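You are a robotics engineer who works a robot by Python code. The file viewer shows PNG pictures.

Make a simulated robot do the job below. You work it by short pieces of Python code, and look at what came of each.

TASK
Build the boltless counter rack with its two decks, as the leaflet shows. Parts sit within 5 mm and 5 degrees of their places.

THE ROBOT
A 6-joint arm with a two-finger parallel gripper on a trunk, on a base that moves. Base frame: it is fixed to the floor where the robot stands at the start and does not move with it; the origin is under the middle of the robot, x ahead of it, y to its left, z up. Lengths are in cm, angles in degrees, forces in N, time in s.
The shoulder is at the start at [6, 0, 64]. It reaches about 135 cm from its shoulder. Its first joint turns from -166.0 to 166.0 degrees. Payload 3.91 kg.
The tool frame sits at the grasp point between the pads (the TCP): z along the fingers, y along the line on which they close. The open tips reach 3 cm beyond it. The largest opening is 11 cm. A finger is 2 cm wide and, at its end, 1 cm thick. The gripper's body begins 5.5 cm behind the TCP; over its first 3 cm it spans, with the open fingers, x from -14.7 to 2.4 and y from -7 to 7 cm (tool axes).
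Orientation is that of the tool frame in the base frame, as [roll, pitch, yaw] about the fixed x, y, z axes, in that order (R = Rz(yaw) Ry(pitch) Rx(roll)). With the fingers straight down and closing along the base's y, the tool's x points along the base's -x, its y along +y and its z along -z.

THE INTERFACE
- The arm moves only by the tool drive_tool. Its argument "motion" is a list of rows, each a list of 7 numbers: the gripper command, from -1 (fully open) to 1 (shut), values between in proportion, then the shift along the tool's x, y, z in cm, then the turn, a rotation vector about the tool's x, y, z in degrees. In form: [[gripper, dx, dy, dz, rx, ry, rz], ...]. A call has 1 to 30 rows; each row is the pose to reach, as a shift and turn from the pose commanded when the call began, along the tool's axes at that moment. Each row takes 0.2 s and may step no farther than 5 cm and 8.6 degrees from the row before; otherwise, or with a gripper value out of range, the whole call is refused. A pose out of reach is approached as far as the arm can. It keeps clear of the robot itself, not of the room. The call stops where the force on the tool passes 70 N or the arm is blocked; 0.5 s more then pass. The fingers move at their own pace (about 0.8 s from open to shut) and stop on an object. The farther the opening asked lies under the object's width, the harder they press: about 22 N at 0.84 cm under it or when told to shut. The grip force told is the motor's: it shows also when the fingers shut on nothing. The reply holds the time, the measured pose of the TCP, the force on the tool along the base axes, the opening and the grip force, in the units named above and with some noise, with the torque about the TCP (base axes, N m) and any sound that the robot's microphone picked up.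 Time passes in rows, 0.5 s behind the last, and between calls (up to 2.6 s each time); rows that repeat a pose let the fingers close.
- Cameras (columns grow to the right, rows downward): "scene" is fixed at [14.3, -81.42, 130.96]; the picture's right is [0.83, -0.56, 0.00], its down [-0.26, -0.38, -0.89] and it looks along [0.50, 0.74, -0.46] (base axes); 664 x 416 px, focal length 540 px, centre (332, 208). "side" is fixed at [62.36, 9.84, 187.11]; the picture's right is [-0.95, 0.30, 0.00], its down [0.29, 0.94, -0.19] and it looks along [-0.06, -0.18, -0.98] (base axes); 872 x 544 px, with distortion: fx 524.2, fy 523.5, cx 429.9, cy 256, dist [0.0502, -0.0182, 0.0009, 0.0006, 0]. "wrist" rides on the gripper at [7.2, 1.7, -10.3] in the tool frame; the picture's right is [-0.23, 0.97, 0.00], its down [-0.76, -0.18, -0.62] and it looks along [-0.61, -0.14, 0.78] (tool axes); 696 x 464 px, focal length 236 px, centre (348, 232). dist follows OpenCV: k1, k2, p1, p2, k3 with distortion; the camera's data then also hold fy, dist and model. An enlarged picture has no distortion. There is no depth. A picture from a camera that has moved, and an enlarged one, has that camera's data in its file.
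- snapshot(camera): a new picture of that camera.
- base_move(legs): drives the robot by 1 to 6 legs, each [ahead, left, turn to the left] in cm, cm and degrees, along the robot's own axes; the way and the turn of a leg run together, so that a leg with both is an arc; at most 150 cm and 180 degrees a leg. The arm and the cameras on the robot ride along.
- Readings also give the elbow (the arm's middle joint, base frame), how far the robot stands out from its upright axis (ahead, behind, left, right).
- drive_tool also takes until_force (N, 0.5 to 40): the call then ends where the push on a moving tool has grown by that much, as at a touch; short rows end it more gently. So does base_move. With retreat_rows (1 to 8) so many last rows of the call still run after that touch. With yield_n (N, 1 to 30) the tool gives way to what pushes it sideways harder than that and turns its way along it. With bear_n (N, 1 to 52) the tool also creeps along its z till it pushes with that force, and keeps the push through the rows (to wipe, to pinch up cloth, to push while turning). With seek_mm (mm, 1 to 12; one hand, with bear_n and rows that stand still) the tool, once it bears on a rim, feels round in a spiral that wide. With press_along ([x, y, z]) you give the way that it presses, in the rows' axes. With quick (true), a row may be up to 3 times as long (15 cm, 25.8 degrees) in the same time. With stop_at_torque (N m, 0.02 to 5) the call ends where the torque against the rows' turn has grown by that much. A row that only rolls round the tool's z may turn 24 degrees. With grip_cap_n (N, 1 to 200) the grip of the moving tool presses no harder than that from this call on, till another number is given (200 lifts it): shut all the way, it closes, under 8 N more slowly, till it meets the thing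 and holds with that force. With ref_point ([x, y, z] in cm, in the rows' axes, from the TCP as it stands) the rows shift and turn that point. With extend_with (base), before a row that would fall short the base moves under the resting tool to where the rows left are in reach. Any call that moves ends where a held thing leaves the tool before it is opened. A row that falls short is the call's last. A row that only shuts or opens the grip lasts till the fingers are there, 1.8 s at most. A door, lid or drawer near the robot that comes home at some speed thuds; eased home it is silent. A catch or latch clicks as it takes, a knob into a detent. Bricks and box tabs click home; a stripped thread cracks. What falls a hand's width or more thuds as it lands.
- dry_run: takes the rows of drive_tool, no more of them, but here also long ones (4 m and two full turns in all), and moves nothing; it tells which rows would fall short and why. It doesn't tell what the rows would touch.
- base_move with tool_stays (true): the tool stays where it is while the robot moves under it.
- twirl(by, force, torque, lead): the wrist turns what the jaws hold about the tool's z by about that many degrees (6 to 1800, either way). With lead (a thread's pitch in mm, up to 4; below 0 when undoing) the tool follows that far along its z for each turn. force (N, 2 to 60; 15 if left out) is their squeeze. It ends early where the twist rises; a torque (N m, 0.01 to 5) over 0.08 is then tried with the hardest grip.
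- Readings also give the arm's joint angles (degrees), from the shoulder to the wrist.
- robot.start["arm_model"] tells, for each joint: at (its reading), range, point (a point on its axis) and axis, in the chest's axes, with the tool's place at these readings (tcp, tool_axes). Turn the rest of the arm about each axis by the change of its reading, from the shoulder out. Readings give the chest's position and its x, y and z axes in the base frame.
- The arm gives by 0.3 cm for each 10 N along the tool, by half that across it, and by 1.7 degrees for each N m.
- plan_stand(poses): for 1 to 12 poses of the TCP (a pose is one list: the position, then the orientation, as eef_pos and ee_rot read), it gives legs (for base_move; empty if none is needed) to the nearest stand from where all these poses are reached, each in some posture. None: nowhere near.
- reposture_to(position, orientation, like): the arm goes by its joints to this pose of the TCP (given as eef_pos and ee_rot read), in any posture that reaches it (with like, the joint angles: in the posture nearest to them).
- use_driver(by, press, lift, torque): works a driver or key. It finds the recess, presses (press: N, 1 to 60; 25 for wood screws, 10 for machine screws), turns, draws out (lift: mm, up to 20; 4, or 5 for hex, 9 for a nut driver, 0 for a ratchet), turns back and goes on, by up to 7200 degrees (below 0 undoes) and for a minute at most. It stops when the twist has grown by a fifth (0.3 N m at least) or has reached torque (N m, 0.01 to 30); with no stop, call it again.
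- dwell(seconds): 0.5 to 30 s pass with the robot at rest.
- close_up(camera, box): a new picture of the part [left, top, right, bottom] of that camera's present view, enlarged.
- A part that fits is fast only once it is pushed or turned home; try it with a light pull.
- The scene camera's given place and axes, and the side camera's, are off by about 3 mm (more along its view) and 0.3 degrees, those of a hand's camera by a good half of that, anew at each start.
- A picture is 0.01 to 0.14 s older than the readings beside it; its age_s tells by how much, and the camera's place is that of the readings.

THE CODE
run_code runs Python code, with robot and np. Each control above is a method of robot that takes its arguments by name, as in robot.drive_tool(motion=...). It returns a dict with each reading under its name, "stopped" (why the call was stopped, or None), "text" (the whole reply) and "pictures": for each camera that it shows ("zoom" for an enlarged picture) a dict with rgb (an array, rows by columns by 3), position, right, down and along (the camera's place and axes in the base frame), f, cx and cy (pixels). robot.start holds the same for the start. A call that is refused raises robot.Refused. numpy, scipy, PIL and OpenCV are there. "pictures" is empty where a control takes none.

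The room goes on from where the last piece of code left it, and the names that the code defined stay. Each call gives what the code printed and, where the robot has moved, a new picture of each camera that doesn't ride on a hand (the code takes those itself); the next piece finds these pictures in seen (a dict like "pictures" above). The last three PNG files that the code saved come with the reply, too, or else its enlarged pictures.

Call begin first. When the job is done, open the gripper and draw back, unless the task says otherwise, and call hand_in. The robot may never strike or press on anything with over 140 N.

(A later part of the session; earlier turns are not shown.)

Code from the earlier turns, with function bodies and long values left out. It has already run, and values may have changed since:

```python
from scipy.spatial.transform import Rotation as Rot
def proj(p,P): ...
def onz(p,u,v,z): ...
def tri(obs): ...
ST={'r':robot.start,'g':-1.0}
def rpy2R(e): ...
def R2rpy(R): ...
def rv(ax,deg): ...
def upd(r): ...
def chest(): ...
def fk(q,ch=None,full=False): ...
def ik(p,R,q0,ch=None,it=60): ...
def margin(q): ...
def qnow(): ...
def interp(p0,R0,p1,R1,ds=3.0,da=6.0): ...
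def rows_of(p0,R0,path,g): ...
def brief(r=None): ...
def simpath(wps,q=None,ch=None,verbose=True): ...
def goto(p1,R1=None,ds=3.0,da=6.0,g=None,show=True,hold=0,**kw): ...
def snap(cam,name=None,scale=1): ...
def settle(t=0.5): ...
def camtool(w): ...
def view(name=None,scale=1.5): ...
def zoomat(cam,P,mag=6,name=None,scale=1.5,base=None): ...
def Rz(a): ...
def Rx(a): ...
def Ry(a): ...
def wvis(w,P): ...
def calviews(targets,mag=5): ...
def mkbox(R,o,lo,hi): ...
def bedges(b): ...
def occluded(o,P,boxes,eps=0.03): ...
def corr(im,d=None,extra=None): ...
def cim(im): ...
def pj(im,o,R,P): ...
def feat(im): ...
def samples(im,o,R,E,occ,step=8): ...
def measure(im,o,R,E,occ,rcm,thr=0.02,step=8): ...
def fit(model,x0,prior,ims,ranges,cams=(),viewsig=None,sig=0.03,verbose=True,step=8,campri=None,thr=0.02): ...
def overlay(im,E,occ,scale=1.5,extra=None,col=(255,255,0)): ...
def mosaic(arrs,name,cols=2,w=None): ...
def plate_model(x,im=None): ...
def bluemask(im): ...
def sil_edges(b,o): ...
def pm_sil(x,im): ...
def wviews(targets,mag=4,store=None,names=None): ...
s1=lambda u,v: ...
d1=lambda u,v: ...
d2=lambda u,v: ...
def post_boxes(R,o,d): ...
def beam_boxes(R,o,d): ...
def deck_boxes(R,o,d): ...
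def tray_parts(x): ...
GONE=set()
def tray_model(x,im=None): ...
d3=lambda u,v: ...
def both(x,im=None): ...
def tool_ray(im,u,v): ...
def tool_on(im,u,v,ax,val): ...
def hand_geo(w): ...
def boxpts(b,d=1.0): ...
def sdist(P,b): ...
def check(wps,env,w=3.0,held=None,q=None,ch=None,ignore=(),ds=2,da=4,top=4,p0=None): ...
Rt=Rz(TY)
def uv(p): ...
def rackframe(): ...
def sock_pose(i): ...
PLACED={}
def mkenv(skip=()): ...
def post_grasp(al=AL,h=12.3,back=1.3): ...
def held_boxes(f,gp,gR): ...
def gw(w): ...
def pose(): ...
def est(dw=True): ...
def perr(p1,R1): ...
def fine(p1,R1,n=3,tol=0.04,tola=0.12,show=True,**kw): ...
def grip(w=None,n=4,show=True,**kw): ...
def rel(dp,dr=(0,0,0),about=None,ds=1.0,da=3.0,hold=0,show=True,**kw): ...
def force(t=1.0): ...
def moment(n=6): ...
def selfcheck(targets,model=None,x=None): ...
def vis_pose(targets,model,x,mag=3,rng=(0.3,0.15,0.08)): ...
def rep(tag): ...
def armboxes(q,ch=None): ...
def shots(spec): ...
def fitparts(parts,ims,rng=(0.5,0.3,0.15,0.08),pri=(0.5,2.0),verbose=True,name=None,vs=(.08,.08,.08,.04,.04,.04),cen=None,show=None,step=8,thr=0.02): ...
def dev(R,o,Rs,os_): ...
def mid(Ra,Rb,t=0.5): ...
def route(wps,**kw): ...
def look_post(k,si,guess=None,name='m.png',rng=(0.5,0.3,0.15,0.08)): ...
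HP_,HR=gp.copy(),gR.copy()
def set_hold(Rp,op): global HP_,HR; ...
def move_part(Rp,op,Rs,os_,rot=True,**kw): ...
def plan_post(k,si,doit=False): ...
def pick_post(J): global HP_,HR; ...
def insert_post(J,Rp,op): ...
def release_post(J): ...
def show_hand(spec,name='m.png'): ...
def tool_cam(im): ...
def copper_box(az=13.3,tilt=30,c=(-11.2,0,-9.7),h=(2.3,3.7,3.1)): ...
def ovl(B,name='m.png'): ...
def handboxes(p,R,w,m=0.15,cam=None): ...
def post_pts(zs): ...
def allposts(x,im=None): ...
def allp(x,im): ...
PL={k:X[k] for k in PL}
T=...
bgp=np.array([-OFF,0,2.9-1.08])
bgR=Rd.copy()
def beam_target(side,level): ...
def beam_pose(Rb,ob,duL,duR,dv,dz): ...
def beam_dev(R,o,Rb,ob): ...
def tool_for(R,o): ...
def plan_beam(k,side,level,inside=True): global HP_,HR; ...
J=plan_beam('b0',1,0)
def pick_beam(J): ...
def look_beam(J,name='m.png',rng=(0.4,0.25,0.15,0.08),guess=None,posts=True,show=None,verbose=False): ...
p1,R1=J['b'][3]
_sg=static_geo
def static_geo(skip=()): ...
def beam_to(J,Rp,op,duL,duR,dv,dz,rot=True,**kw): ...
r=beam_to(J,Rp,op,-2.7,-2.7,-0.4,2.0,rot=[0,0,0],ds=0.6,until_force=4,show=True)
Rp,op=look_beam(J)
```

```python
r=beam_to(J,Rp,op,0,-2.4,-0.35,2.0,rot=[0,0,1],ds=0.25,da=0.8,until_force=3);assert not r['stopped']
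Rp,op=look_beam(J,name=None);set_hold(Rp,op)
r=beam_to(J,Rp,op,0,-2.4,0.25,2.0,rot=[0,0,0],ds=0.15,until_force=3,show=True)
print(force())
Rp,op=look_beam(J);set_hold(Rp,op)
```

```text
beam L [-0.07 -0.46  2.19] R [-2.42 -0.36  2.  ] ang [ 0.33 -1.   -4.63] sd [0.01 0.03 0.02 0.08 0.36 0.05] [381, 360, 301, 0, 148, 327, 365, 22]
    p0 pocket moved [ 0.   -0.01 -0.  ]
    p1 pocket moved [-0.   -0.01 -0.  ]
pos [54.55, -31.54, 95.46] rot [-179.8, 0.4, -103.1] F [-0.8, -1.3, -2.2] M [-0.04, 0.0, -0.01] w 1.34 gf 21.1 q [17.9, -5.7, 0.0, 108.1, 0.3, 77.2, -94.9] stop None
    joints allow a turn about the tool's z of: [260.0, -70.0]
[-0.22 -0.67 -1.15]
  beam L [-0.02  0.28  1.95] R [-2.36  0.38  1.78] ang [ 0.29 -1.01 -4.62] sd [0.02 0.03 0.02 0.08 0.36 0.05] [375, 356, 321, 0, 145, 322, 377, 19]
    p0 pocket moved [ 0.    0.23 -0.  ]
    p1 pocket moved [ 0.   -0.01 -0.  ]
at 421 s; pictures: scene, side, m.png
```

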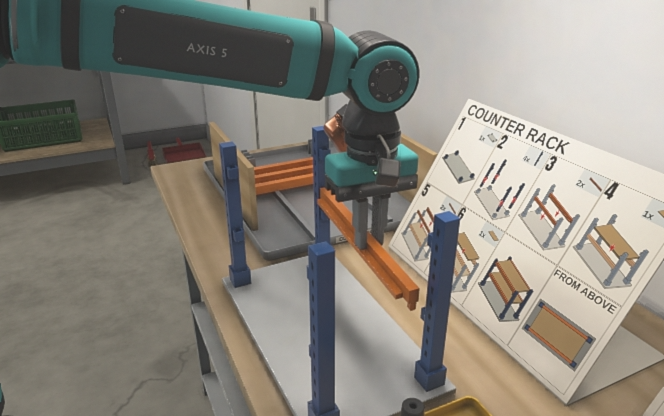

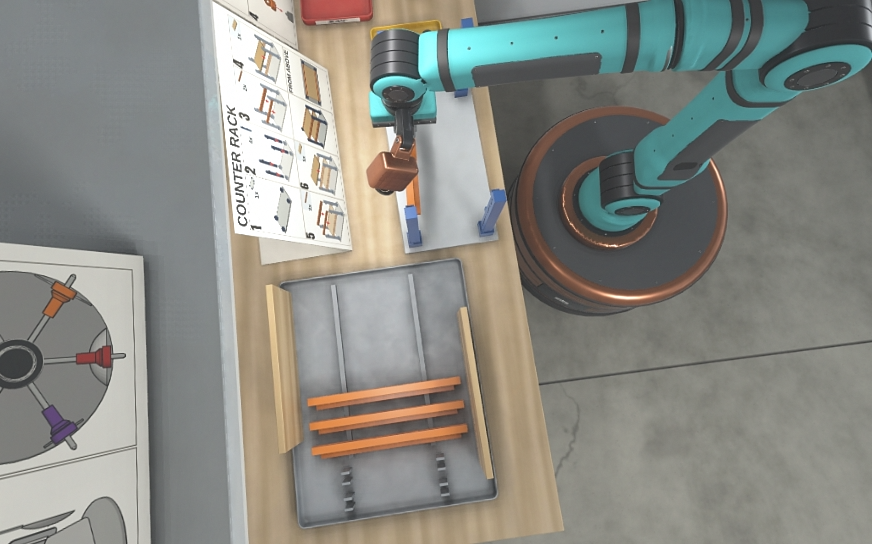

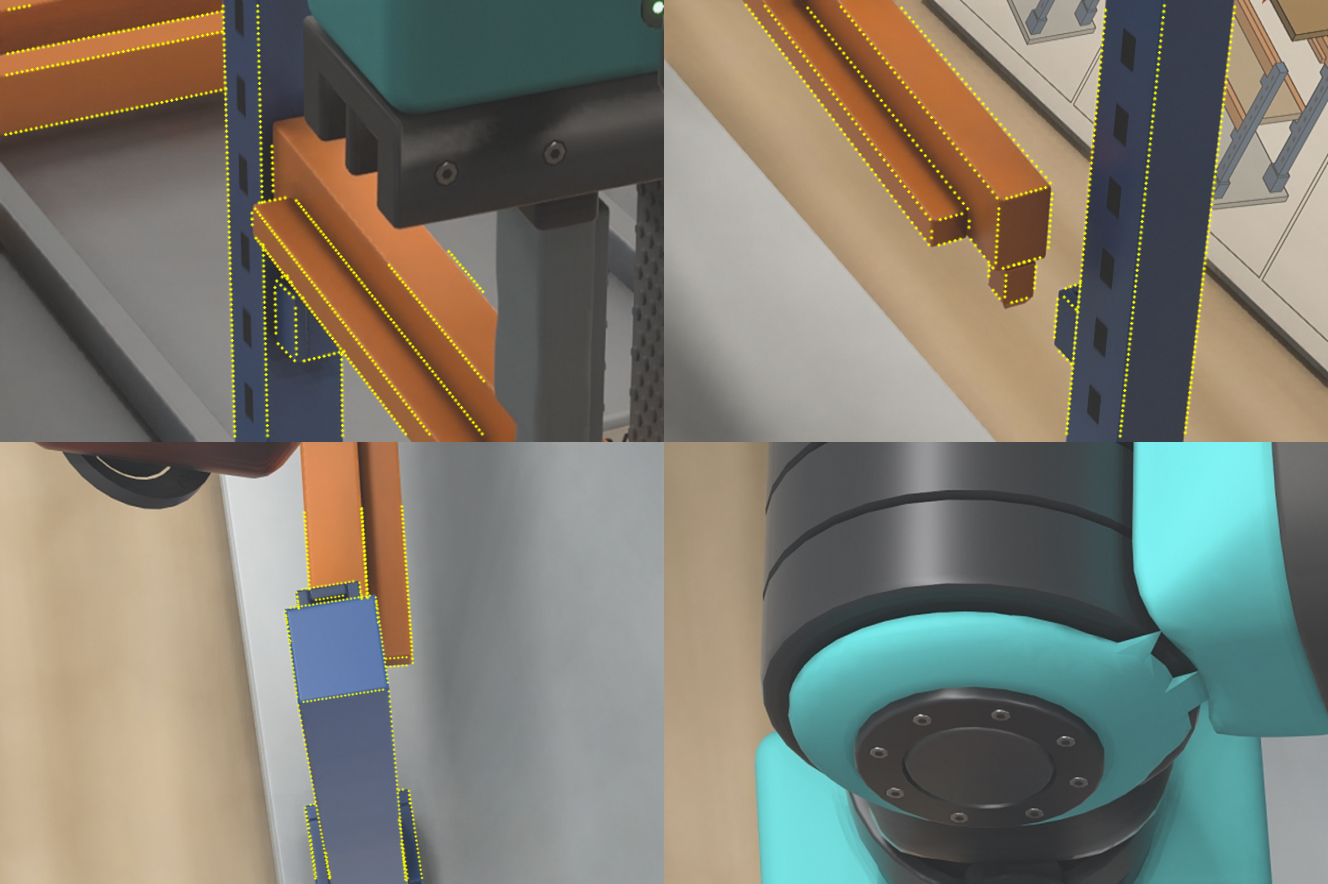

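```python
r=beam_to(J,Rp,op,0,0,0.25,2.0,rot=[0,0,1],ds=0.2,da=0.6,until_force=3,show=True);assert not r['stopped']
Rp,op=look_beam(J,name=None);set_hold(Rp,op)
r=beam_to(J,Rp,op,0,0,0.0,1.7,rot=[1,0.7,1],ds=0.15,da=0.4,until_force=3,show=True)
print(force())
Rp,op=look_beam(J);set_hold(Rp,op)
```

```text
pos [55.91, -31.73, 95.62] rot [-179.9, 0.2, -98.5] F [1.1, -0.3, -1.7] M [-0.07, 0.05, 0.01] w 1.34 gf 21.8 q [17.7, -4.3, 0.0, 106.7, 0.3, 77.5, -99.3] stop None
    joints allow a turn about the tool's z of: [270.0, -70.0]
  beam L [-0.05  0.25  2.05] R [-0.03  0.25  1.97] ang [ 0.18 -0.64  0.04] sd [0.02 0.03 0.02 0.07 0.39 0.06] [436, 322, 297, 0, 138, 368, 280, 19]
    p0 pocket moved [ 0.    0.18 -0.  ]
    p1 pocket moved [-0.01 -0.01 -0.  ]
pos [55.85, -32.09, 95.36] rot [-179.9, 0.3, -98.5] F [0.9, -0.6, -3.0] M [-0.01, 0.01, 0.01] w 1.34 gf 22.7 q [18.0, -4.2, 0.0, 106.9, 0.3, 77.2, -99.5] stop None
    joints allow a turn about the tool's z of: [270.0, -70.0]
[ 0.14 -0.09 -1.4 ]
  beam L [-0.02 -0.03  1.73] R [-0.02 -0.03  1.65] ang [ 0.17 -0.32 -0.01] sd [0.02 0.03 0.02 0.08 0.41 0.07] [421, 310, 296, 0, 125, 371, 277, 14]
    p0 pocket moved [ 0.   -0.03 -0.  ]
    p1 pocket moved [-0.01 -0.01 -0.  ]
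at 427 s; pictures: scene, side, m.png
```

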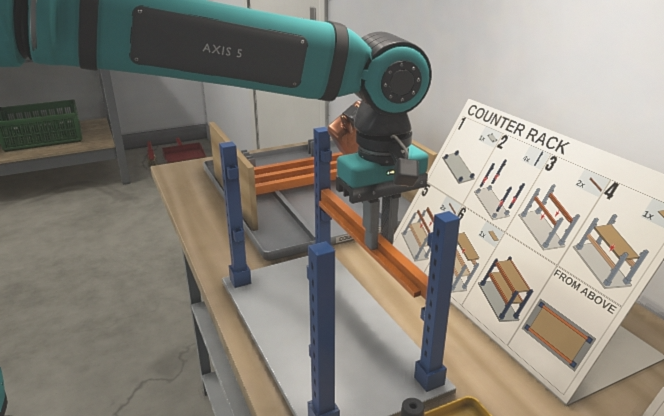

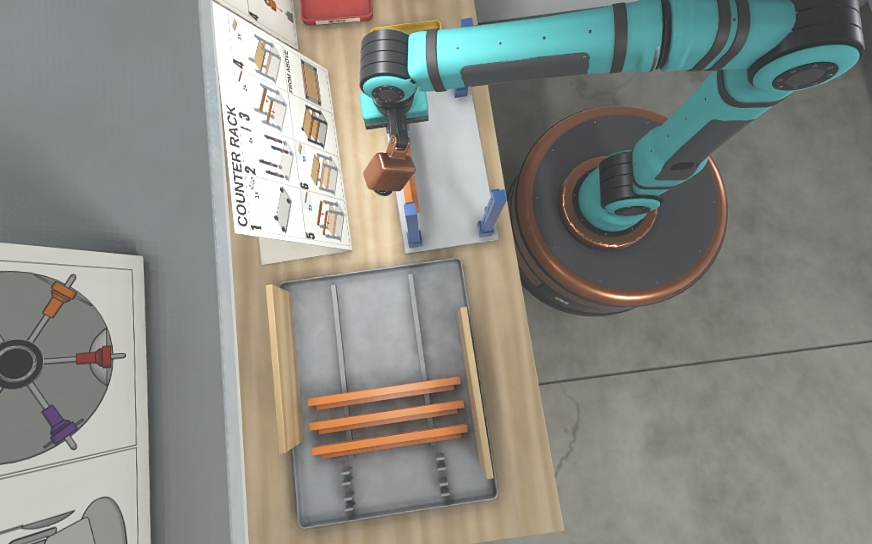

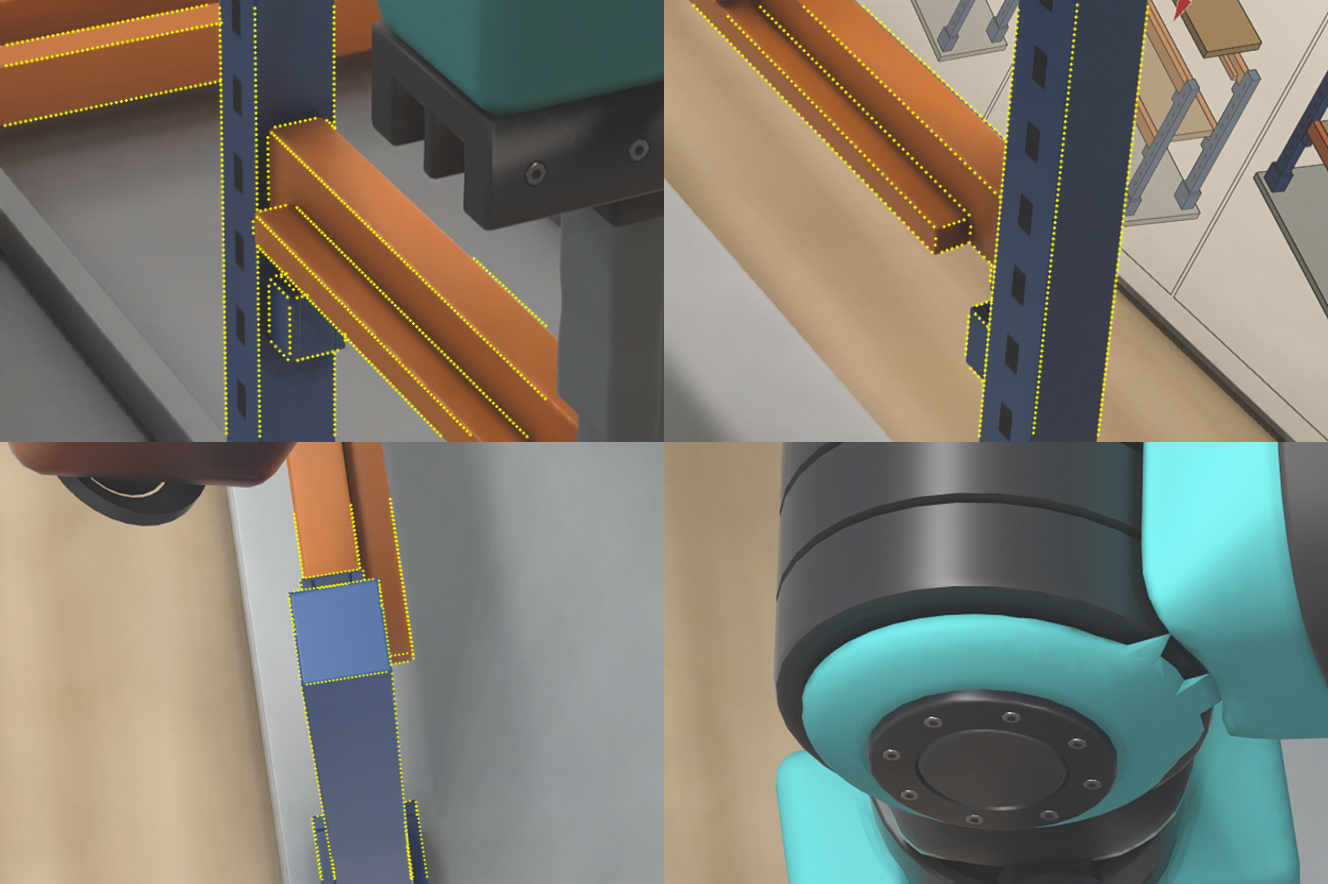

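```python
r=rel([0,0,-2.2],ds=0.12,until_force=6);print(moment(2))
Rp,op=look_beam(J);set_hold(Rp,op)
```

```text
pos [55.87, -32.11, 93.68] rot [-179.9, 0.2, -98.5] F [-0.6, -0.1, -0.4] M [-0.05, -0.01, 0.0] w 1.34 gf 22.2 q [18.0, -4.0, 0.0, 108.3, 0.3, 75.5, -99.6] stop stopped in row 19: the force on the tool changed by as much as was asked; the commanded pose now lies on the row's line, as far along as the tool got
    joints allow a turn about the tool's z of: [270.0, -70.0] | stopped in row 19: the force on the tool changed by as much as was asked; the commanded pose now lies on the row's line, as far along as the tool got
(array([ 0.24,  0.23, -1.28]), array([-0.02,  0.03,  0.  ]))
  beam L [ 0.01 -0.03  0.11] R [ 0.02 -0.03  0.05] ang [ 0.11 -0.75  0.03] sd [0.02 0.03 0.03 0.08 0.43 0.07] [357, 306, 294, 0, 138, 373, 300, 13]
    p0 pocket moved [-0.   -0.02 -0.  ]
    p1 pocket moved [-0.01 -0.02 -0.  ]
at 434 s; pictures: scene, side, m.png
```

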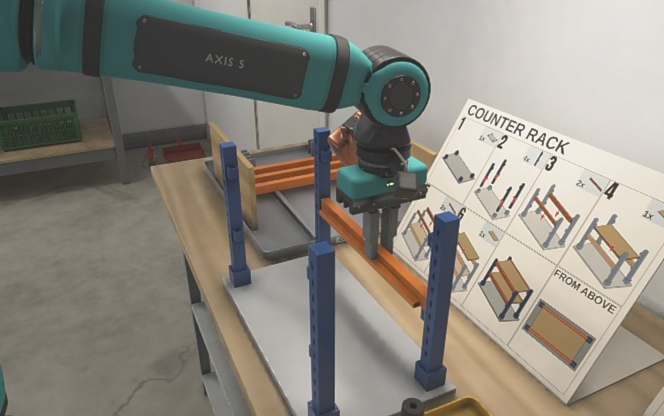

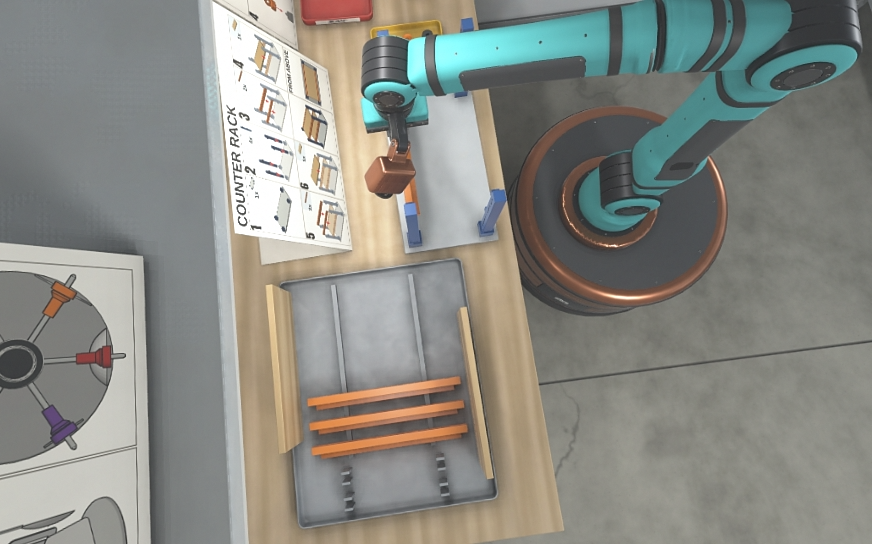

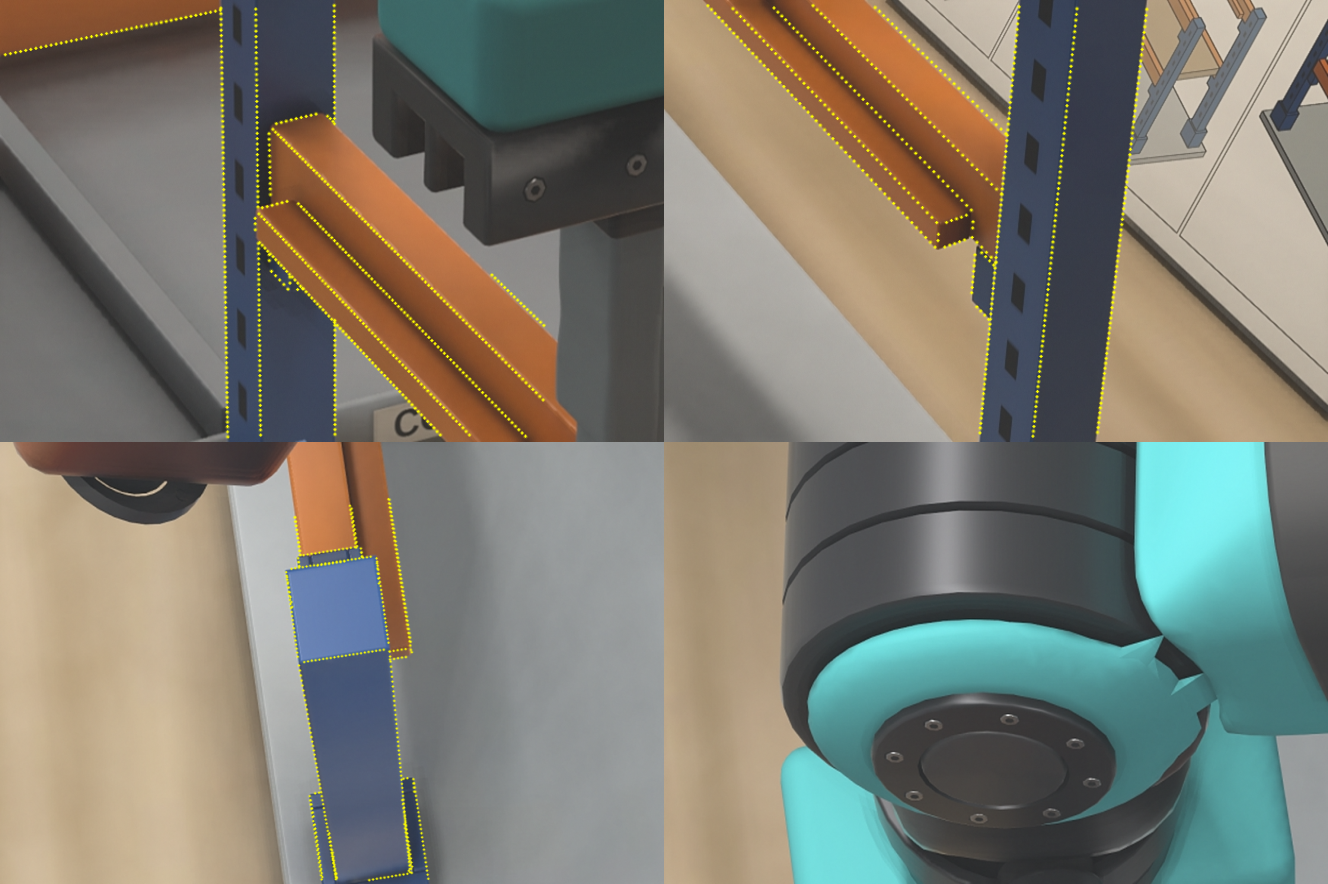

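```python
def release_beam(J,Rp,op):
    r=rel([0,0,-0.45],ds=0.08,until_force=10,show=False);print('press',r['stopped'] is not None,force(),[l for l in r['text'].split('\n') if 'sound' in l or 'click' in l])
    if force()[2]>4: rel([0,0,0.2],ds=0.1,show=False)
    grip(2.2,3,show=False);grip(3.2,2,show=False)
    r=rel([0,0,3],ds=0.5,until_force=4,show=False);assert not r['stopped']
    Rp,op=look_beam(J,guess=(J['Rb'],J['ob']),rng=(0.25,0.15,0.08))
    PLACED[J['k']]=(Rp,op,beam_boxes)
    p,R=pose();r=goto(np.r_[p[:2],112],R,ds=1.5,show=False,until_force=6);assert not r['stopped']
release_beam(J,Rp,op);JB0=J
J=plan_beam('b1',-1,0)
```

```text
pos [55.89, -32.09, 93.66] rot [-179.9, 0.2, -98.5] F [-0.9, 0.2, -2.1] M [-0.03, 0.01, -0.01] w 1.34 gf 22.4 q [18.0, -4.0, 0.0, 108.3, 0.3, 75.5, -99.5] stop stopped in row 6: the force on the tool changed by as much as was asked; the commanded pose now lies on the row's line, as far along as the tool got
    joints allow a turn about the tool's z of: [270.0, -70.0] | stopped in row 6: the force on the tool changed by as much as was asked; the commanded pose now lies on the row's line, as far along as the tool got
press True [-0.22  0.04 -1.11] []
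  beam L [ 0.03 -0.04  0.04] R [ 0.03 -0.04  0.07] ang [-0.05 -0.97  0.  ] sd [0.02 0.03 0.02 0.07 0.35 0.06] [371, 310, 339, 0, 230, 442, 327, 136]
    p0 pocket moved [-0.   -0.03 -0.01]
    p1 pocket moved [-0.01 -0.01 -0.  ]
  [ 56.  -32.1 113. ] q [ 18  -4  88   0  96 -99] mg 19 st 1.0 [(13.44, 'p1.0', 'tip-1'), (14.32, 'p1.1', 'tip-1'), (14.91, 'p0.0', 'copper'), (17.76, 'p0.1', 'copper')]
  [ 71.   14.2 111. ] q [-24  15  68   0  97  33] mg 18 st 5.7 [(5.94, 'p0.0', 'tip1'), (9.04, 'p0.1', 'tip1'), (15.02, 'p1.0', 'tip-1'), (15.53, 'p2.0', 'tip1')]
  [71.  14.2 87.2] q [-24  15  92   0  72  33] mg 20 st 2.7 [(2.85, 'b2.0', 'tip1'), (4.33, 'd1.0', 'copper'), (4.66, 'b2.1', 'tip1'), (5.71, 'trayfloor', 'tip-1')]
  [71.  14.2 83.7] q [-24  16  95   0  69  33] mg 44 st 1.7 [(1.5, 'b2.0', 'tip1'), (2.21, 'trayfloor', 'tip-1'), (2.41, 'table', 'tip-1'), (2.92, 'b2.1', 'tip1')]
  [ 71.   14.2 112. ] q [-24  15  66   0  98  33] mg 17 st 2.6 [(1.51, 'd0.0', 'held'), (2.06, 'd1.0', 'held'), (2.09, 'b2.0', 'held'), (2.2, 'trayfloor', 'held')]
  [ 55.4  -1.9 112. ] q [-15  -5  90   0  95  86] mg 17 st 3.5 [(4.71, 'p0.0', 'held'), (7.12, 'p0.1', 'held'), (12.99, 'p2.0', 'held'), (15.28, 'd0.0', 'held')]
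  [ 44.4 -26.  112. ] q [ 15 -16 100   0  96  84] mg 19 st 2.5 [(4.06, 'p3.0', 'held'), (4.08, 'p2.0', 'held'), (4.89, 'p0.0', 'held'), (7.04, 'p3.1', 'held')]
  [ 44.4 -26.   95.5] q [ 15 -17 118   0  79  84] mg 21 st 2.2 [(0.83, 'p3.1', 'copper'), (0.99, 'p3.0', 'held'), (1.07, 'p2.0', 'held'), (1.27, 'p2.1', 'held')]
  [ 42.9 -25.8  95.5] q [ 15 -18 119   0  79  78] mg 28 st 2.7 [(0.4, 'p2.0', 'held'), (0.62, 'p3.1', 'copper'), (0.9, 'p2.2', 'held'), (0.99, 'p3.0', 'held')]
  [ 41.8 -25.3  95.5] q [ 15 -19 120   0  79  84] mg 27 st 2.8 [(-0.14, 'p3.0', 'held'), (0.05, 'p2.0', 'held'), (0.9, 'p2.2', 'held'), (0.9, 'p3.2', 'held')]
  [ 41.8 -25.3  93.7] q [ 15 -19 122   0  77  84] mg 25 st 2.0 [(-0.46, 'p2.2', 'held'), (-0.46, 'p3.2', 'held'), (0.05, 'p2.0', 'held'), (0.05, 'p3.0', 'held')]
 hand only
  [ 71.   14.2 112. ] q [-24  15  66   0  98  33] mg 17 st 2.6 [(2.25, 'b2.0', 'tip1'), (4.06, 'b2.1', 'tip1')]
  [ 55.4  -1.9 112. ] q [-15  -5  90   0  95  86] mg 17 st 3.5 [(11.5, 'p0.0', 'tip-1'), (13.1, 'p2.0', 'tip-1')]
  [ 44.4 -26.  112. ] q [ 15 -16 100   0  96  84] mg 19 st 2.5 [(6.68, 'p2.0', 'tip-1'), (7.46, 'p0.0', 'tip1')]
  [ 44.4 -26.   95.5] q [ 15 -17 118   0  79  84] mg 21 st 2.2 [(0.83, 'p3.1', 'copper'), (1.97, 'p3.0', 'copper')]
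  [ 43.  -25.2  95.5] q [ 14 -18 119   0  79  79] mg 28 st 2.3 [(1.03, 'p3.1', 'copper'), (2.17, 'p3.0', 'copper')]
  [ 41.8 -25.3  93.7] q [ 15 -19 122   0  77  84] mg 25 st 2.3 [(1.16, 'p3.1', 'copper'), (2.32, 'p3.0', 'copper')]
at 449 s; pictures: scene, side, m.png
```

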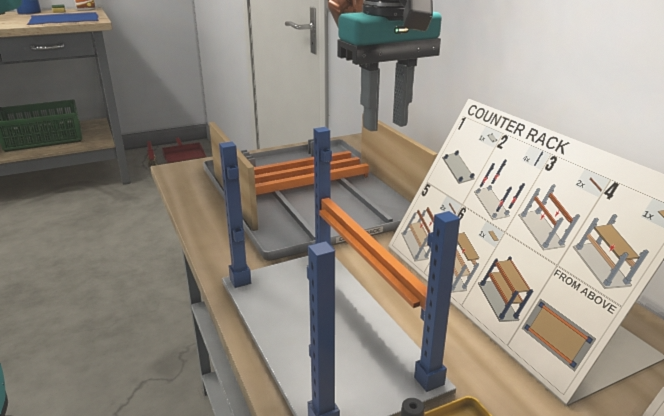

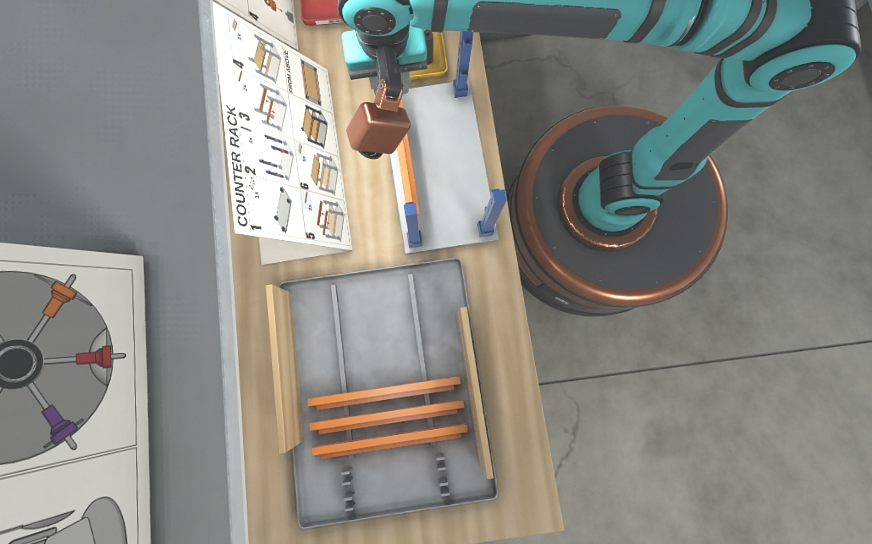

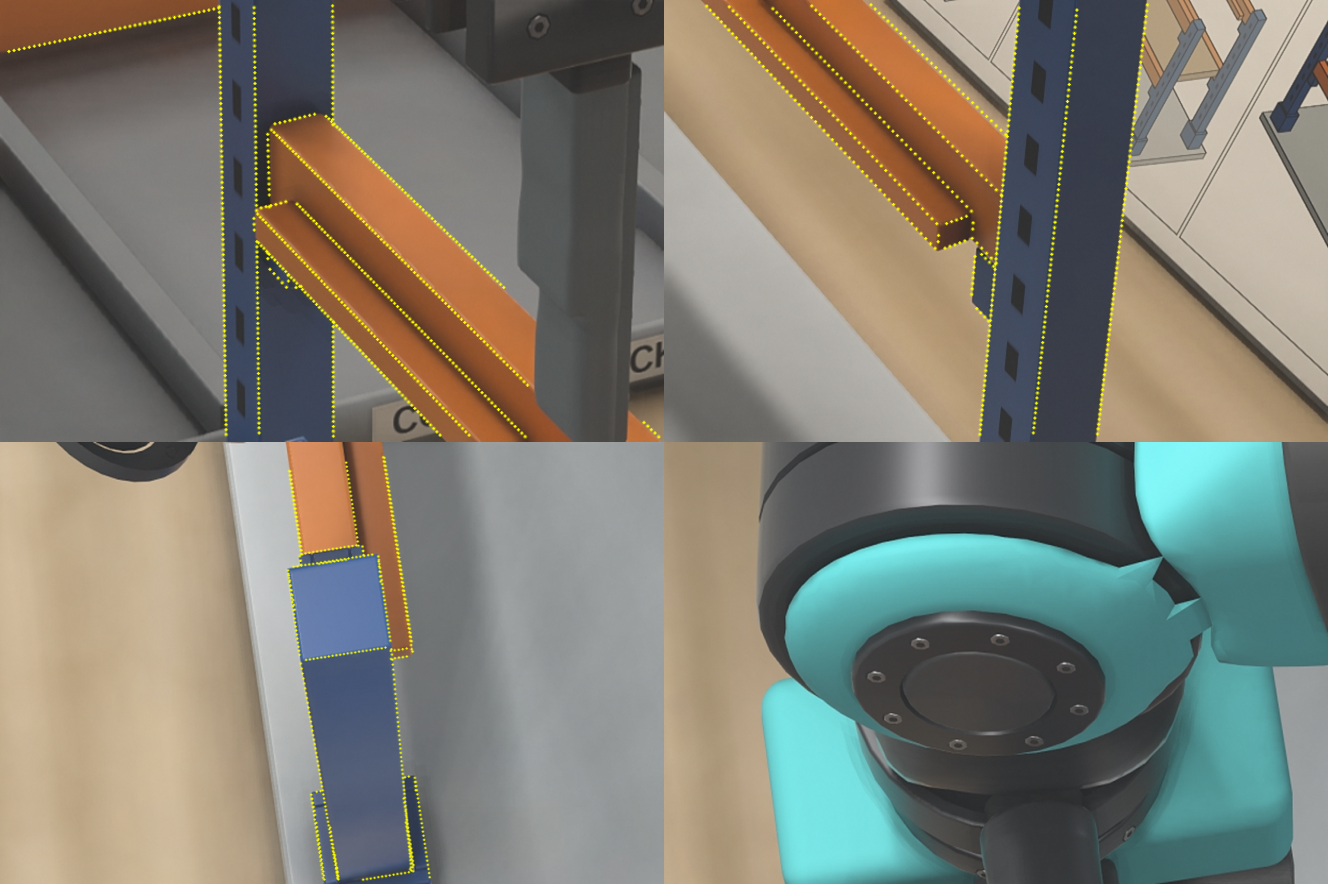

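```python
OFF=2.7;bgp=np.array([-OFF,0,2.9-1.08])
import io,contextlib
buf=io.StringIO()
with contextlib.redirect_stdout(buf): J=plan_beam('b1',-1,0)
print('\n'.join(buf.getvalue().split('\n')[-4:]))
pick_beam(J)
est()
r=route(J['b'][:3],ds=2,da=5);assert not r['stopped']
est();p1,R1=J['b'][3]
goto(np.r_[p1[:2],109.5],R1,show=False)
Rp,op=look_beam(J,posts=False);set_hold(Rp,op);print(HP_-bgp,np.degrees(Rot.from_matrix(HR@bgR.T).as_rotvec()))
```

```text
[ 44.5 -25.5  95.5] q [ 14 -17 118   0  79  84] mg 21 st 2.2 [(1.32, 'p3.1', 'copper'), (2.47, 'p3.0', 'copper')]
  [ 43.  -24.7  95.5] q [ 13 -18 119   0  79  80] mg 28 st 2.3 [(1.52, 'p3.1', 'copper'), (2.65, 'p2.0', 'cam')]
  [ 41.9 -24.8  93.7] q [ 14 -19 122   0  77  84] mg 25 st 2.3 [(1.66, 'p3.1', 'copper'), (2.55, 'p2.0', 'cam')]

pos [70.59, 14.12, 87.27] rot [-179.9, 0.2, 170.5] F [0.4, 0.9, 0.7] M [0.01, 0.04, 0.01] w 2.66 gf 0.1 q [-23.6, 14.2, 0.0, 93.6, -0.2, 71.7, 33.2] stop None
    joints allow a turn about the tool's z of: [140.0, -200.0]
above [ 0.09 -0.06  3.43] [-0.12 -0.25 -0.28]
above [-0.05 -0.06  2.24] [-0.07 -0.39 -0.4 ]
at [ 0.01  0.02 -0.07] [-0.06 -0.31 -0.33] [-0.02 -0.2  -0.08]
pos [70.48, 14.2, 83.75] rot [-179.9, 0.2, 170.5] F [-0.5, 0.3, 0.2] M [0.03, 0.0, 0.0] w 1.34 gf 22.3 q [-23.7, 15.1, 0.0, 96.1, -0.2, 68.3, 33.3] stop None
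    mean force: [-0.05, 0.11, 0.1] | joints allow a turn about the tool's z of: [140.0, -200.0]
load (array([-0.12, -0.08, -1.7 ]), array([0.02, 0.05, 0.  ]))
pos [44.7, -25.43, 112.04] rot [-179.9, 0.1, 81.6] F [1.2, -0.1, -1.6] M [0.06, -0.01, -0.02] w 1.34 gf 22.1 q [14.2, -15.9, 0.0, 99.8, 0.0, 96.0, 84.3] stop None
    joints allow a turn about the tool's z of: [80.0, -250.0]
  beam L [ 2.64 -0.6  15.98] R [ 2.86 -0.59 15.81] ang [0.32 1.23 0.44] sd [0.01 0.02 0.01 0.07 0.31 0.04] [263, 469, 318, 0, 433, 17, 454, 172]
[-0.11 -0.11 -0.11] [ 1.51 -0.46 -0.13]
at 481 s; pictures: scene, side, m.png
```

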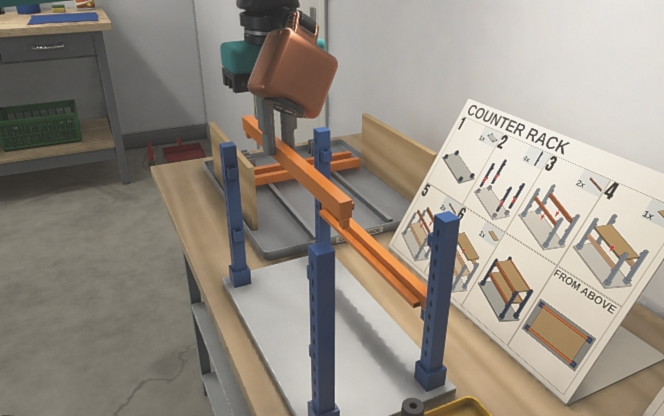

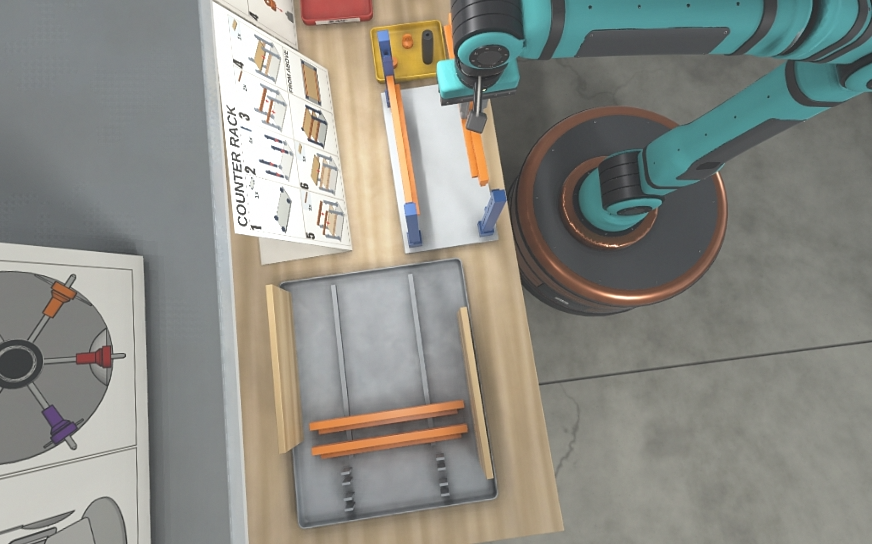

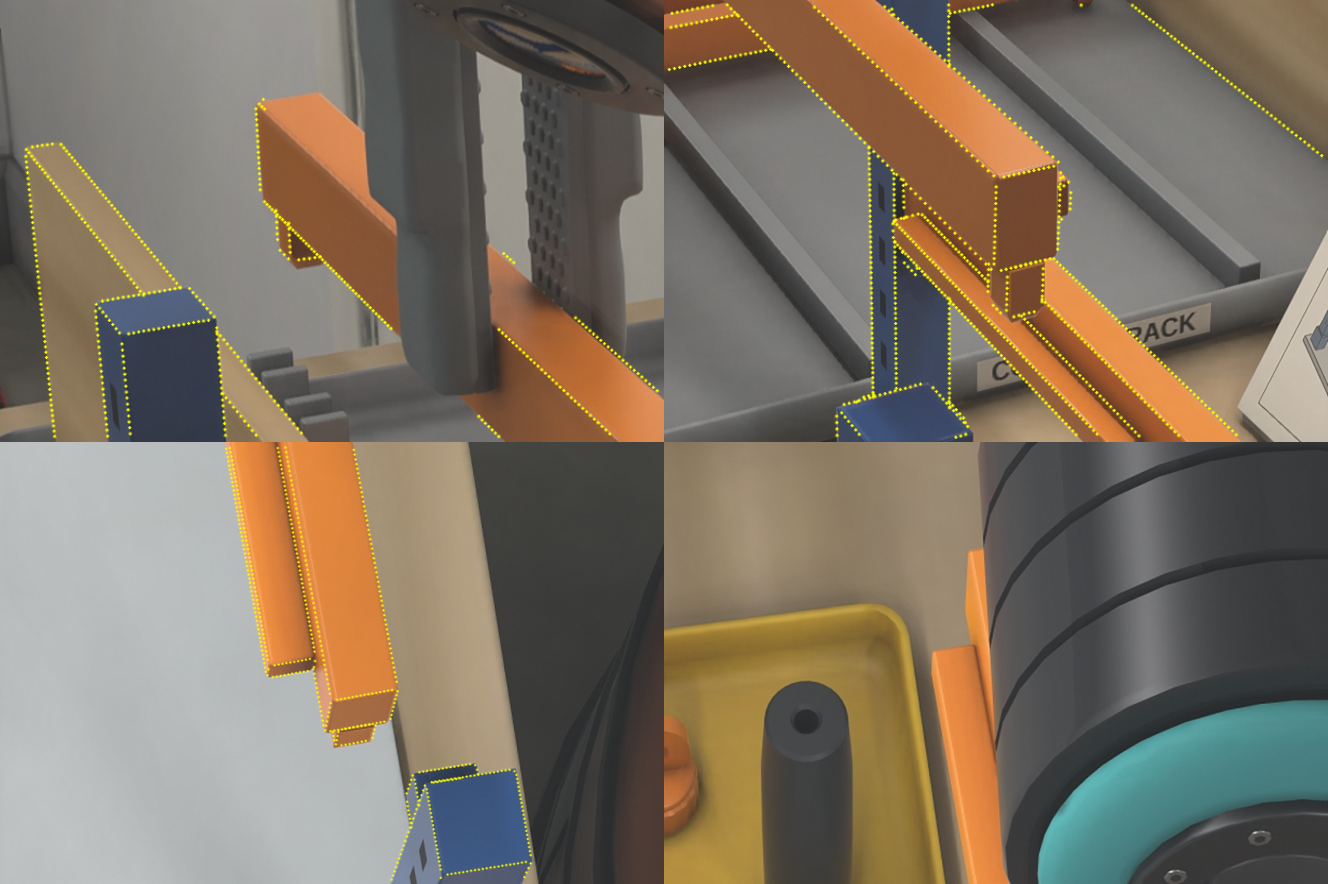

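```python
def beam_enter(J,Rp,op,push=0.25):
    s=J['s']
    r=beam_to(J,Rp,op,2.7*s,2.7*s,-0.35,2.1,rot=[0,0,0],ds=0.6,until_force=4);assert not r['stopped']
    Rp,op=look_beam(J,name=None);set_hold(Rp,op)
    L,R_,a=beam_dev(Rp,op,J['Rb'],J['ob'])
    if L[1]>-0.2 or min(L[2],R_[2])<1.7:
        r=beam_to(J,Rp,op,2.6*s,2.6*s,-0.35,2.1,rot=[1,0,0],ds=0.3,until_force=4);Rp,op=look_beam(J,name=None);set_hold(Rp,op)
    r=beam_to(J,Rp,op,0,2.4*s,-0.35,2.1,rot=[0,0,1],ds=0.25,da=0.8,until_force=3);assert not r['stopped']
    Rp,op=look_beam(J,name=None);set_hold(Rp,op)
    r=beam_to(J,Rp,op,0,2.4*s,push,2.1,rot=[0,0,0],ds=0.15,until_force=3)
    print(force())
    Rp,op=look_beam(J);set_hold(Rp,op);return Rp,op
Rp,op=beam_enter(J,Rp,op)
```

```text
beam L [ 2.31 -0.23  2.38] R [ 2.55 -0.22  2.  ] ang [0.73 2.93 0.49] sd [0.01 0.02 0.03 0.18 0.37 0.05] [197, 261, 433, 0, 179, 154, 448, 14]
    p2 pocket moved [-0.  0. -0.]
    p3 pocket moved [-0. -0. -0.]
  beam L [ 0.21 -0.46  2.03] R [ 2.46 -0.37  1.83] ang [0.32 2.06 4.45] sd [0.01 0.02 0.02 0.09 0.33 0.04] [174, 263, 379, 16, 177, 62, 450, 14]
    p2 pocket moved [0.   0.01 0.  ]
    p3 pocket moved [-0. -0. -0.]
[ 0.05 -0.07 -1.61]
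  beam L [0.03 0.21 2.21] R [2.29 0.3  2.03] ang [0.28 1.9  4.45] sd [0.01 0.03 0.02 0.1  0.33 0.04] [155, 250, 387, 15, 176, 66, 439, 13]
    p2 pocket moved [-0.    0.22  0.  ]
    p3 pocket moved [-0.  0. -0.]
at 495 s; pictures: scene, side, m.png
```

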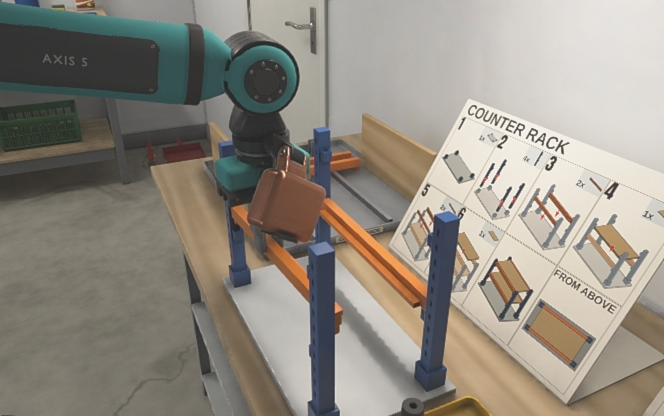

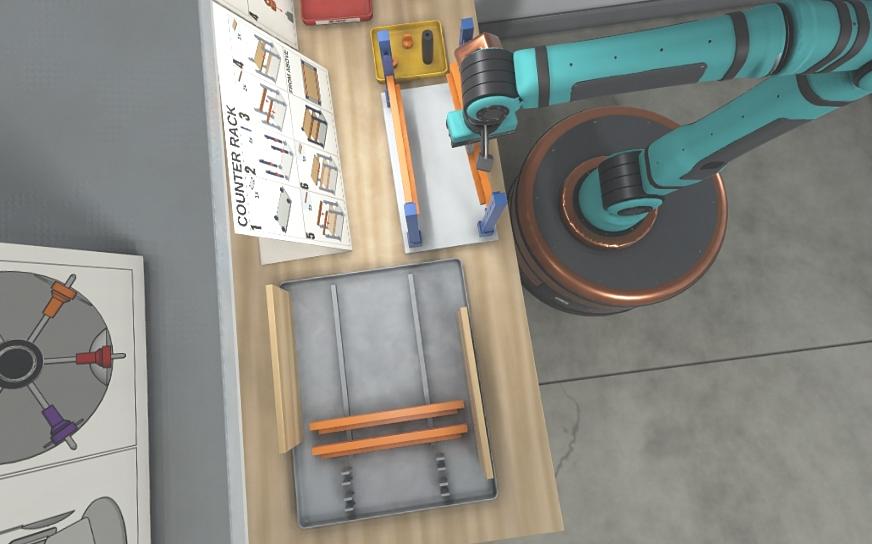

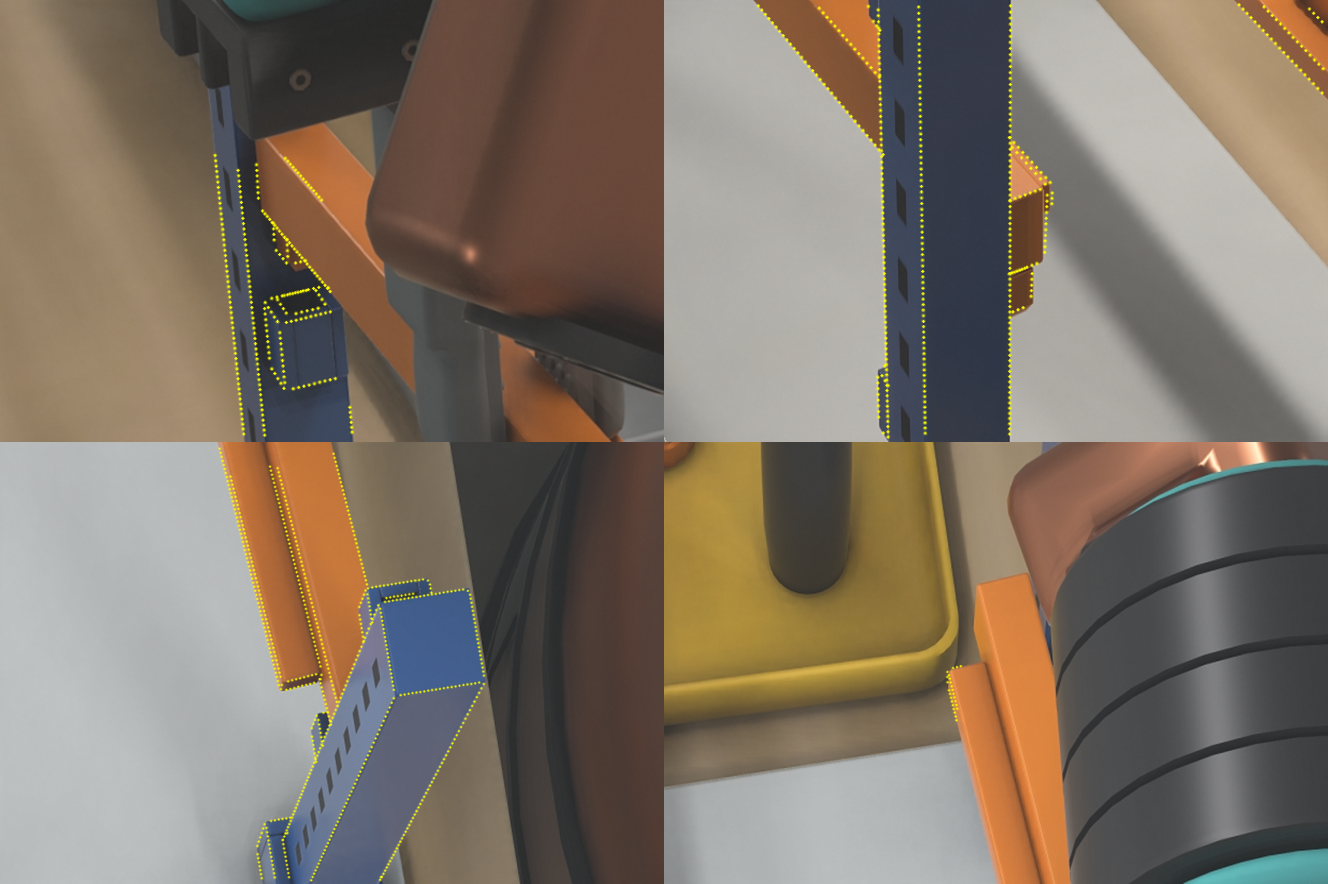

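```python
def beam_centre(J,Rp,op,push=0.25,roll=0.0):
    r=beam_to(J,Rp,op,0,0,push,2.05,rot=[0,0,1],ds=0.2,da=0.6,until_force=3);assert not r['stopped']
    Rp,op=look_beam(J,name=None);set_hold(Rp,op)
    r=beam_to(J,Rp,op,0,0,0.0,1.7,rot=[1,roll,1],ds=0.15,da=0.4,until_force=3)
    print(force())
    Rp,op=look_beam(J);set_hold(Rp,op);return Rp,op
Rp,op=beam_centre(J,Rp,op,roll=0.4)
```

```text
beam L [0.05 0.48 2.23] R [0.02 0.48 1.98] ang [ 0.5   3.13 -0.04] sd [0.02 0.05 0.05 0.34 0.37 0.1 ] [0, 216, 387, 46, 160, 36, 472, 15]
    p2 pocket moved [ 0.    0.23 -0.  ]
    p3 pocket moved [ 0.  0. -0.]
[-0.1   0.   -1.28]
  beam L [ 0.04 -0.24  1.76] R [-0.03 -0.24  1.66] ang [ 0.2   1.47 -0.12] sd [0.01 0.04 0.04 0.27 0.36 0.06] [0, 220, 386, 167, 185, 53, 458, 17]
    p2 pocket moved [ 0.01 -0.02  0.  ]
    p3 pocket moved [ 0.01 -0.18 -0.01]
at 501 s; pictures: scene, side, m.png
```

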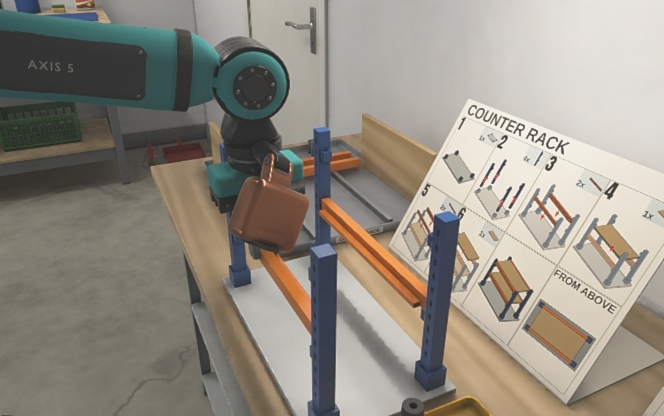

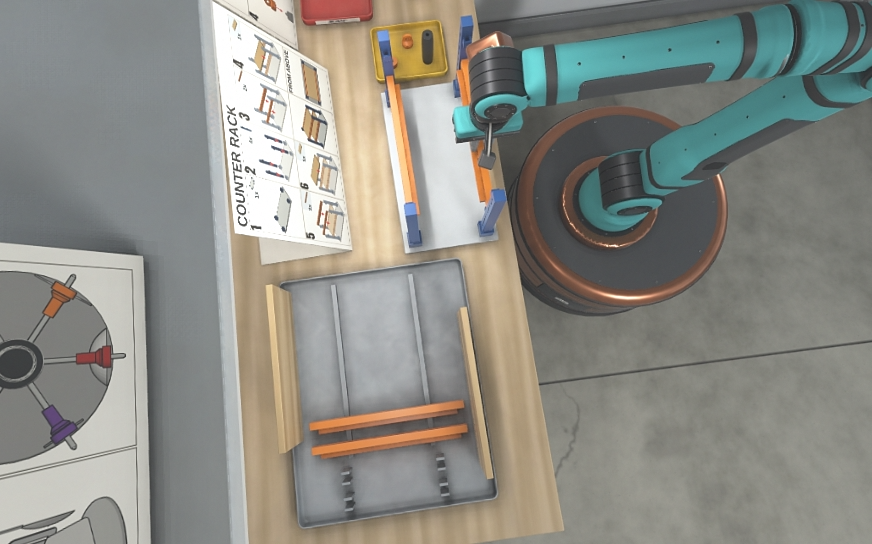

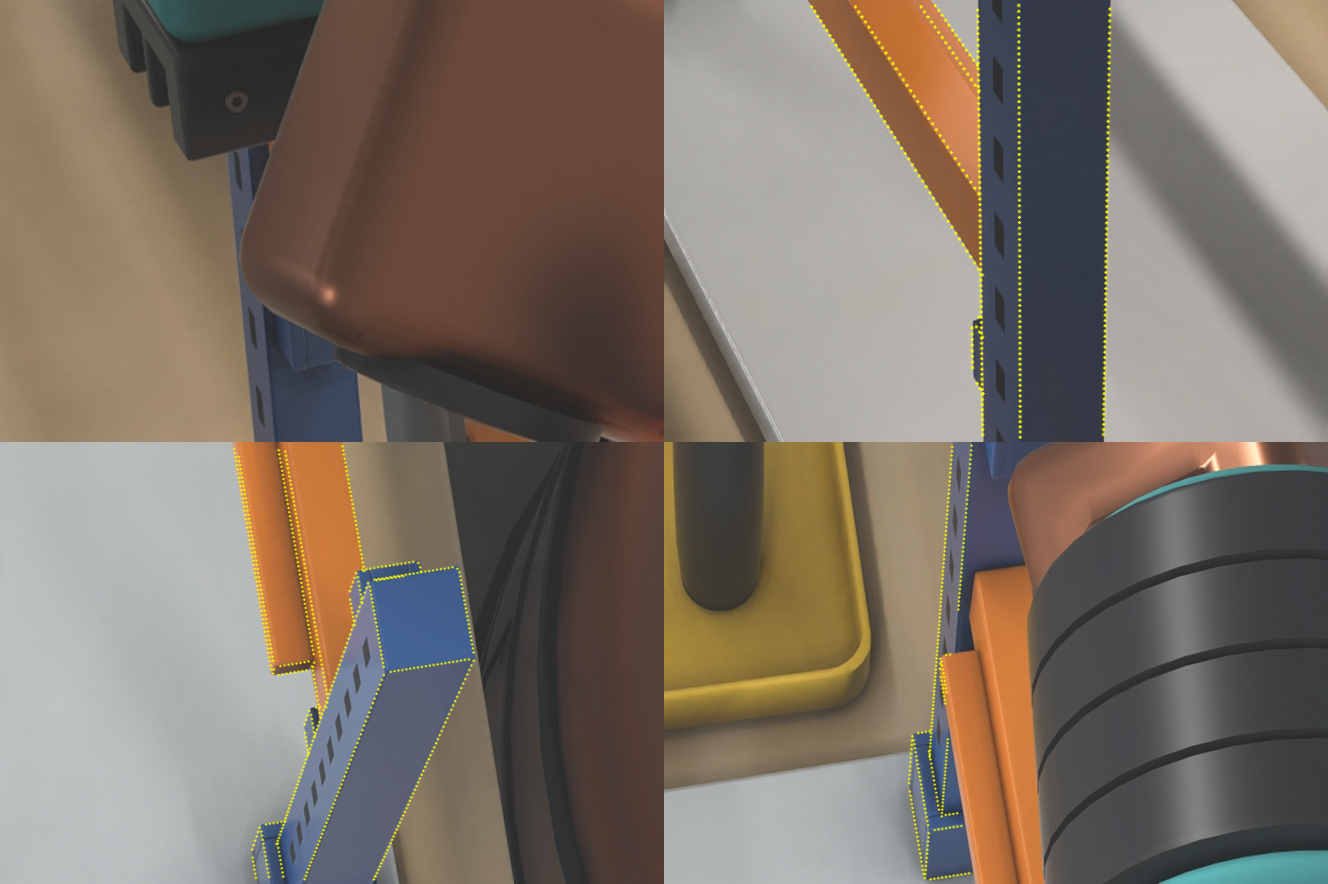

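```python
Rr=Rz(PL['yaw'])
rel(Rr@[0,0.2,0],ds=0.1,until_force=3,show=False)
Rp,op=look_beam(J,name=None);set_hold(Rp,op)
snap('wrist','w.png');
```

```text
beam L [ 0.01 -0.03  1.64] R [-0.02 -0.03  1.57] ang [ 0.14  1.54 -0.05] sd [0.01 0.04 0.04 0.27 0.36 0.07] [0, 216, 387, 148, 155, 83, 461, 14]
    p2 pocket moved [ 0.01 -0.02  0.  ]
    p3 pocket moved [ 0.  0. -0.]
at 503 s; pictures: scene, side, w.png
```

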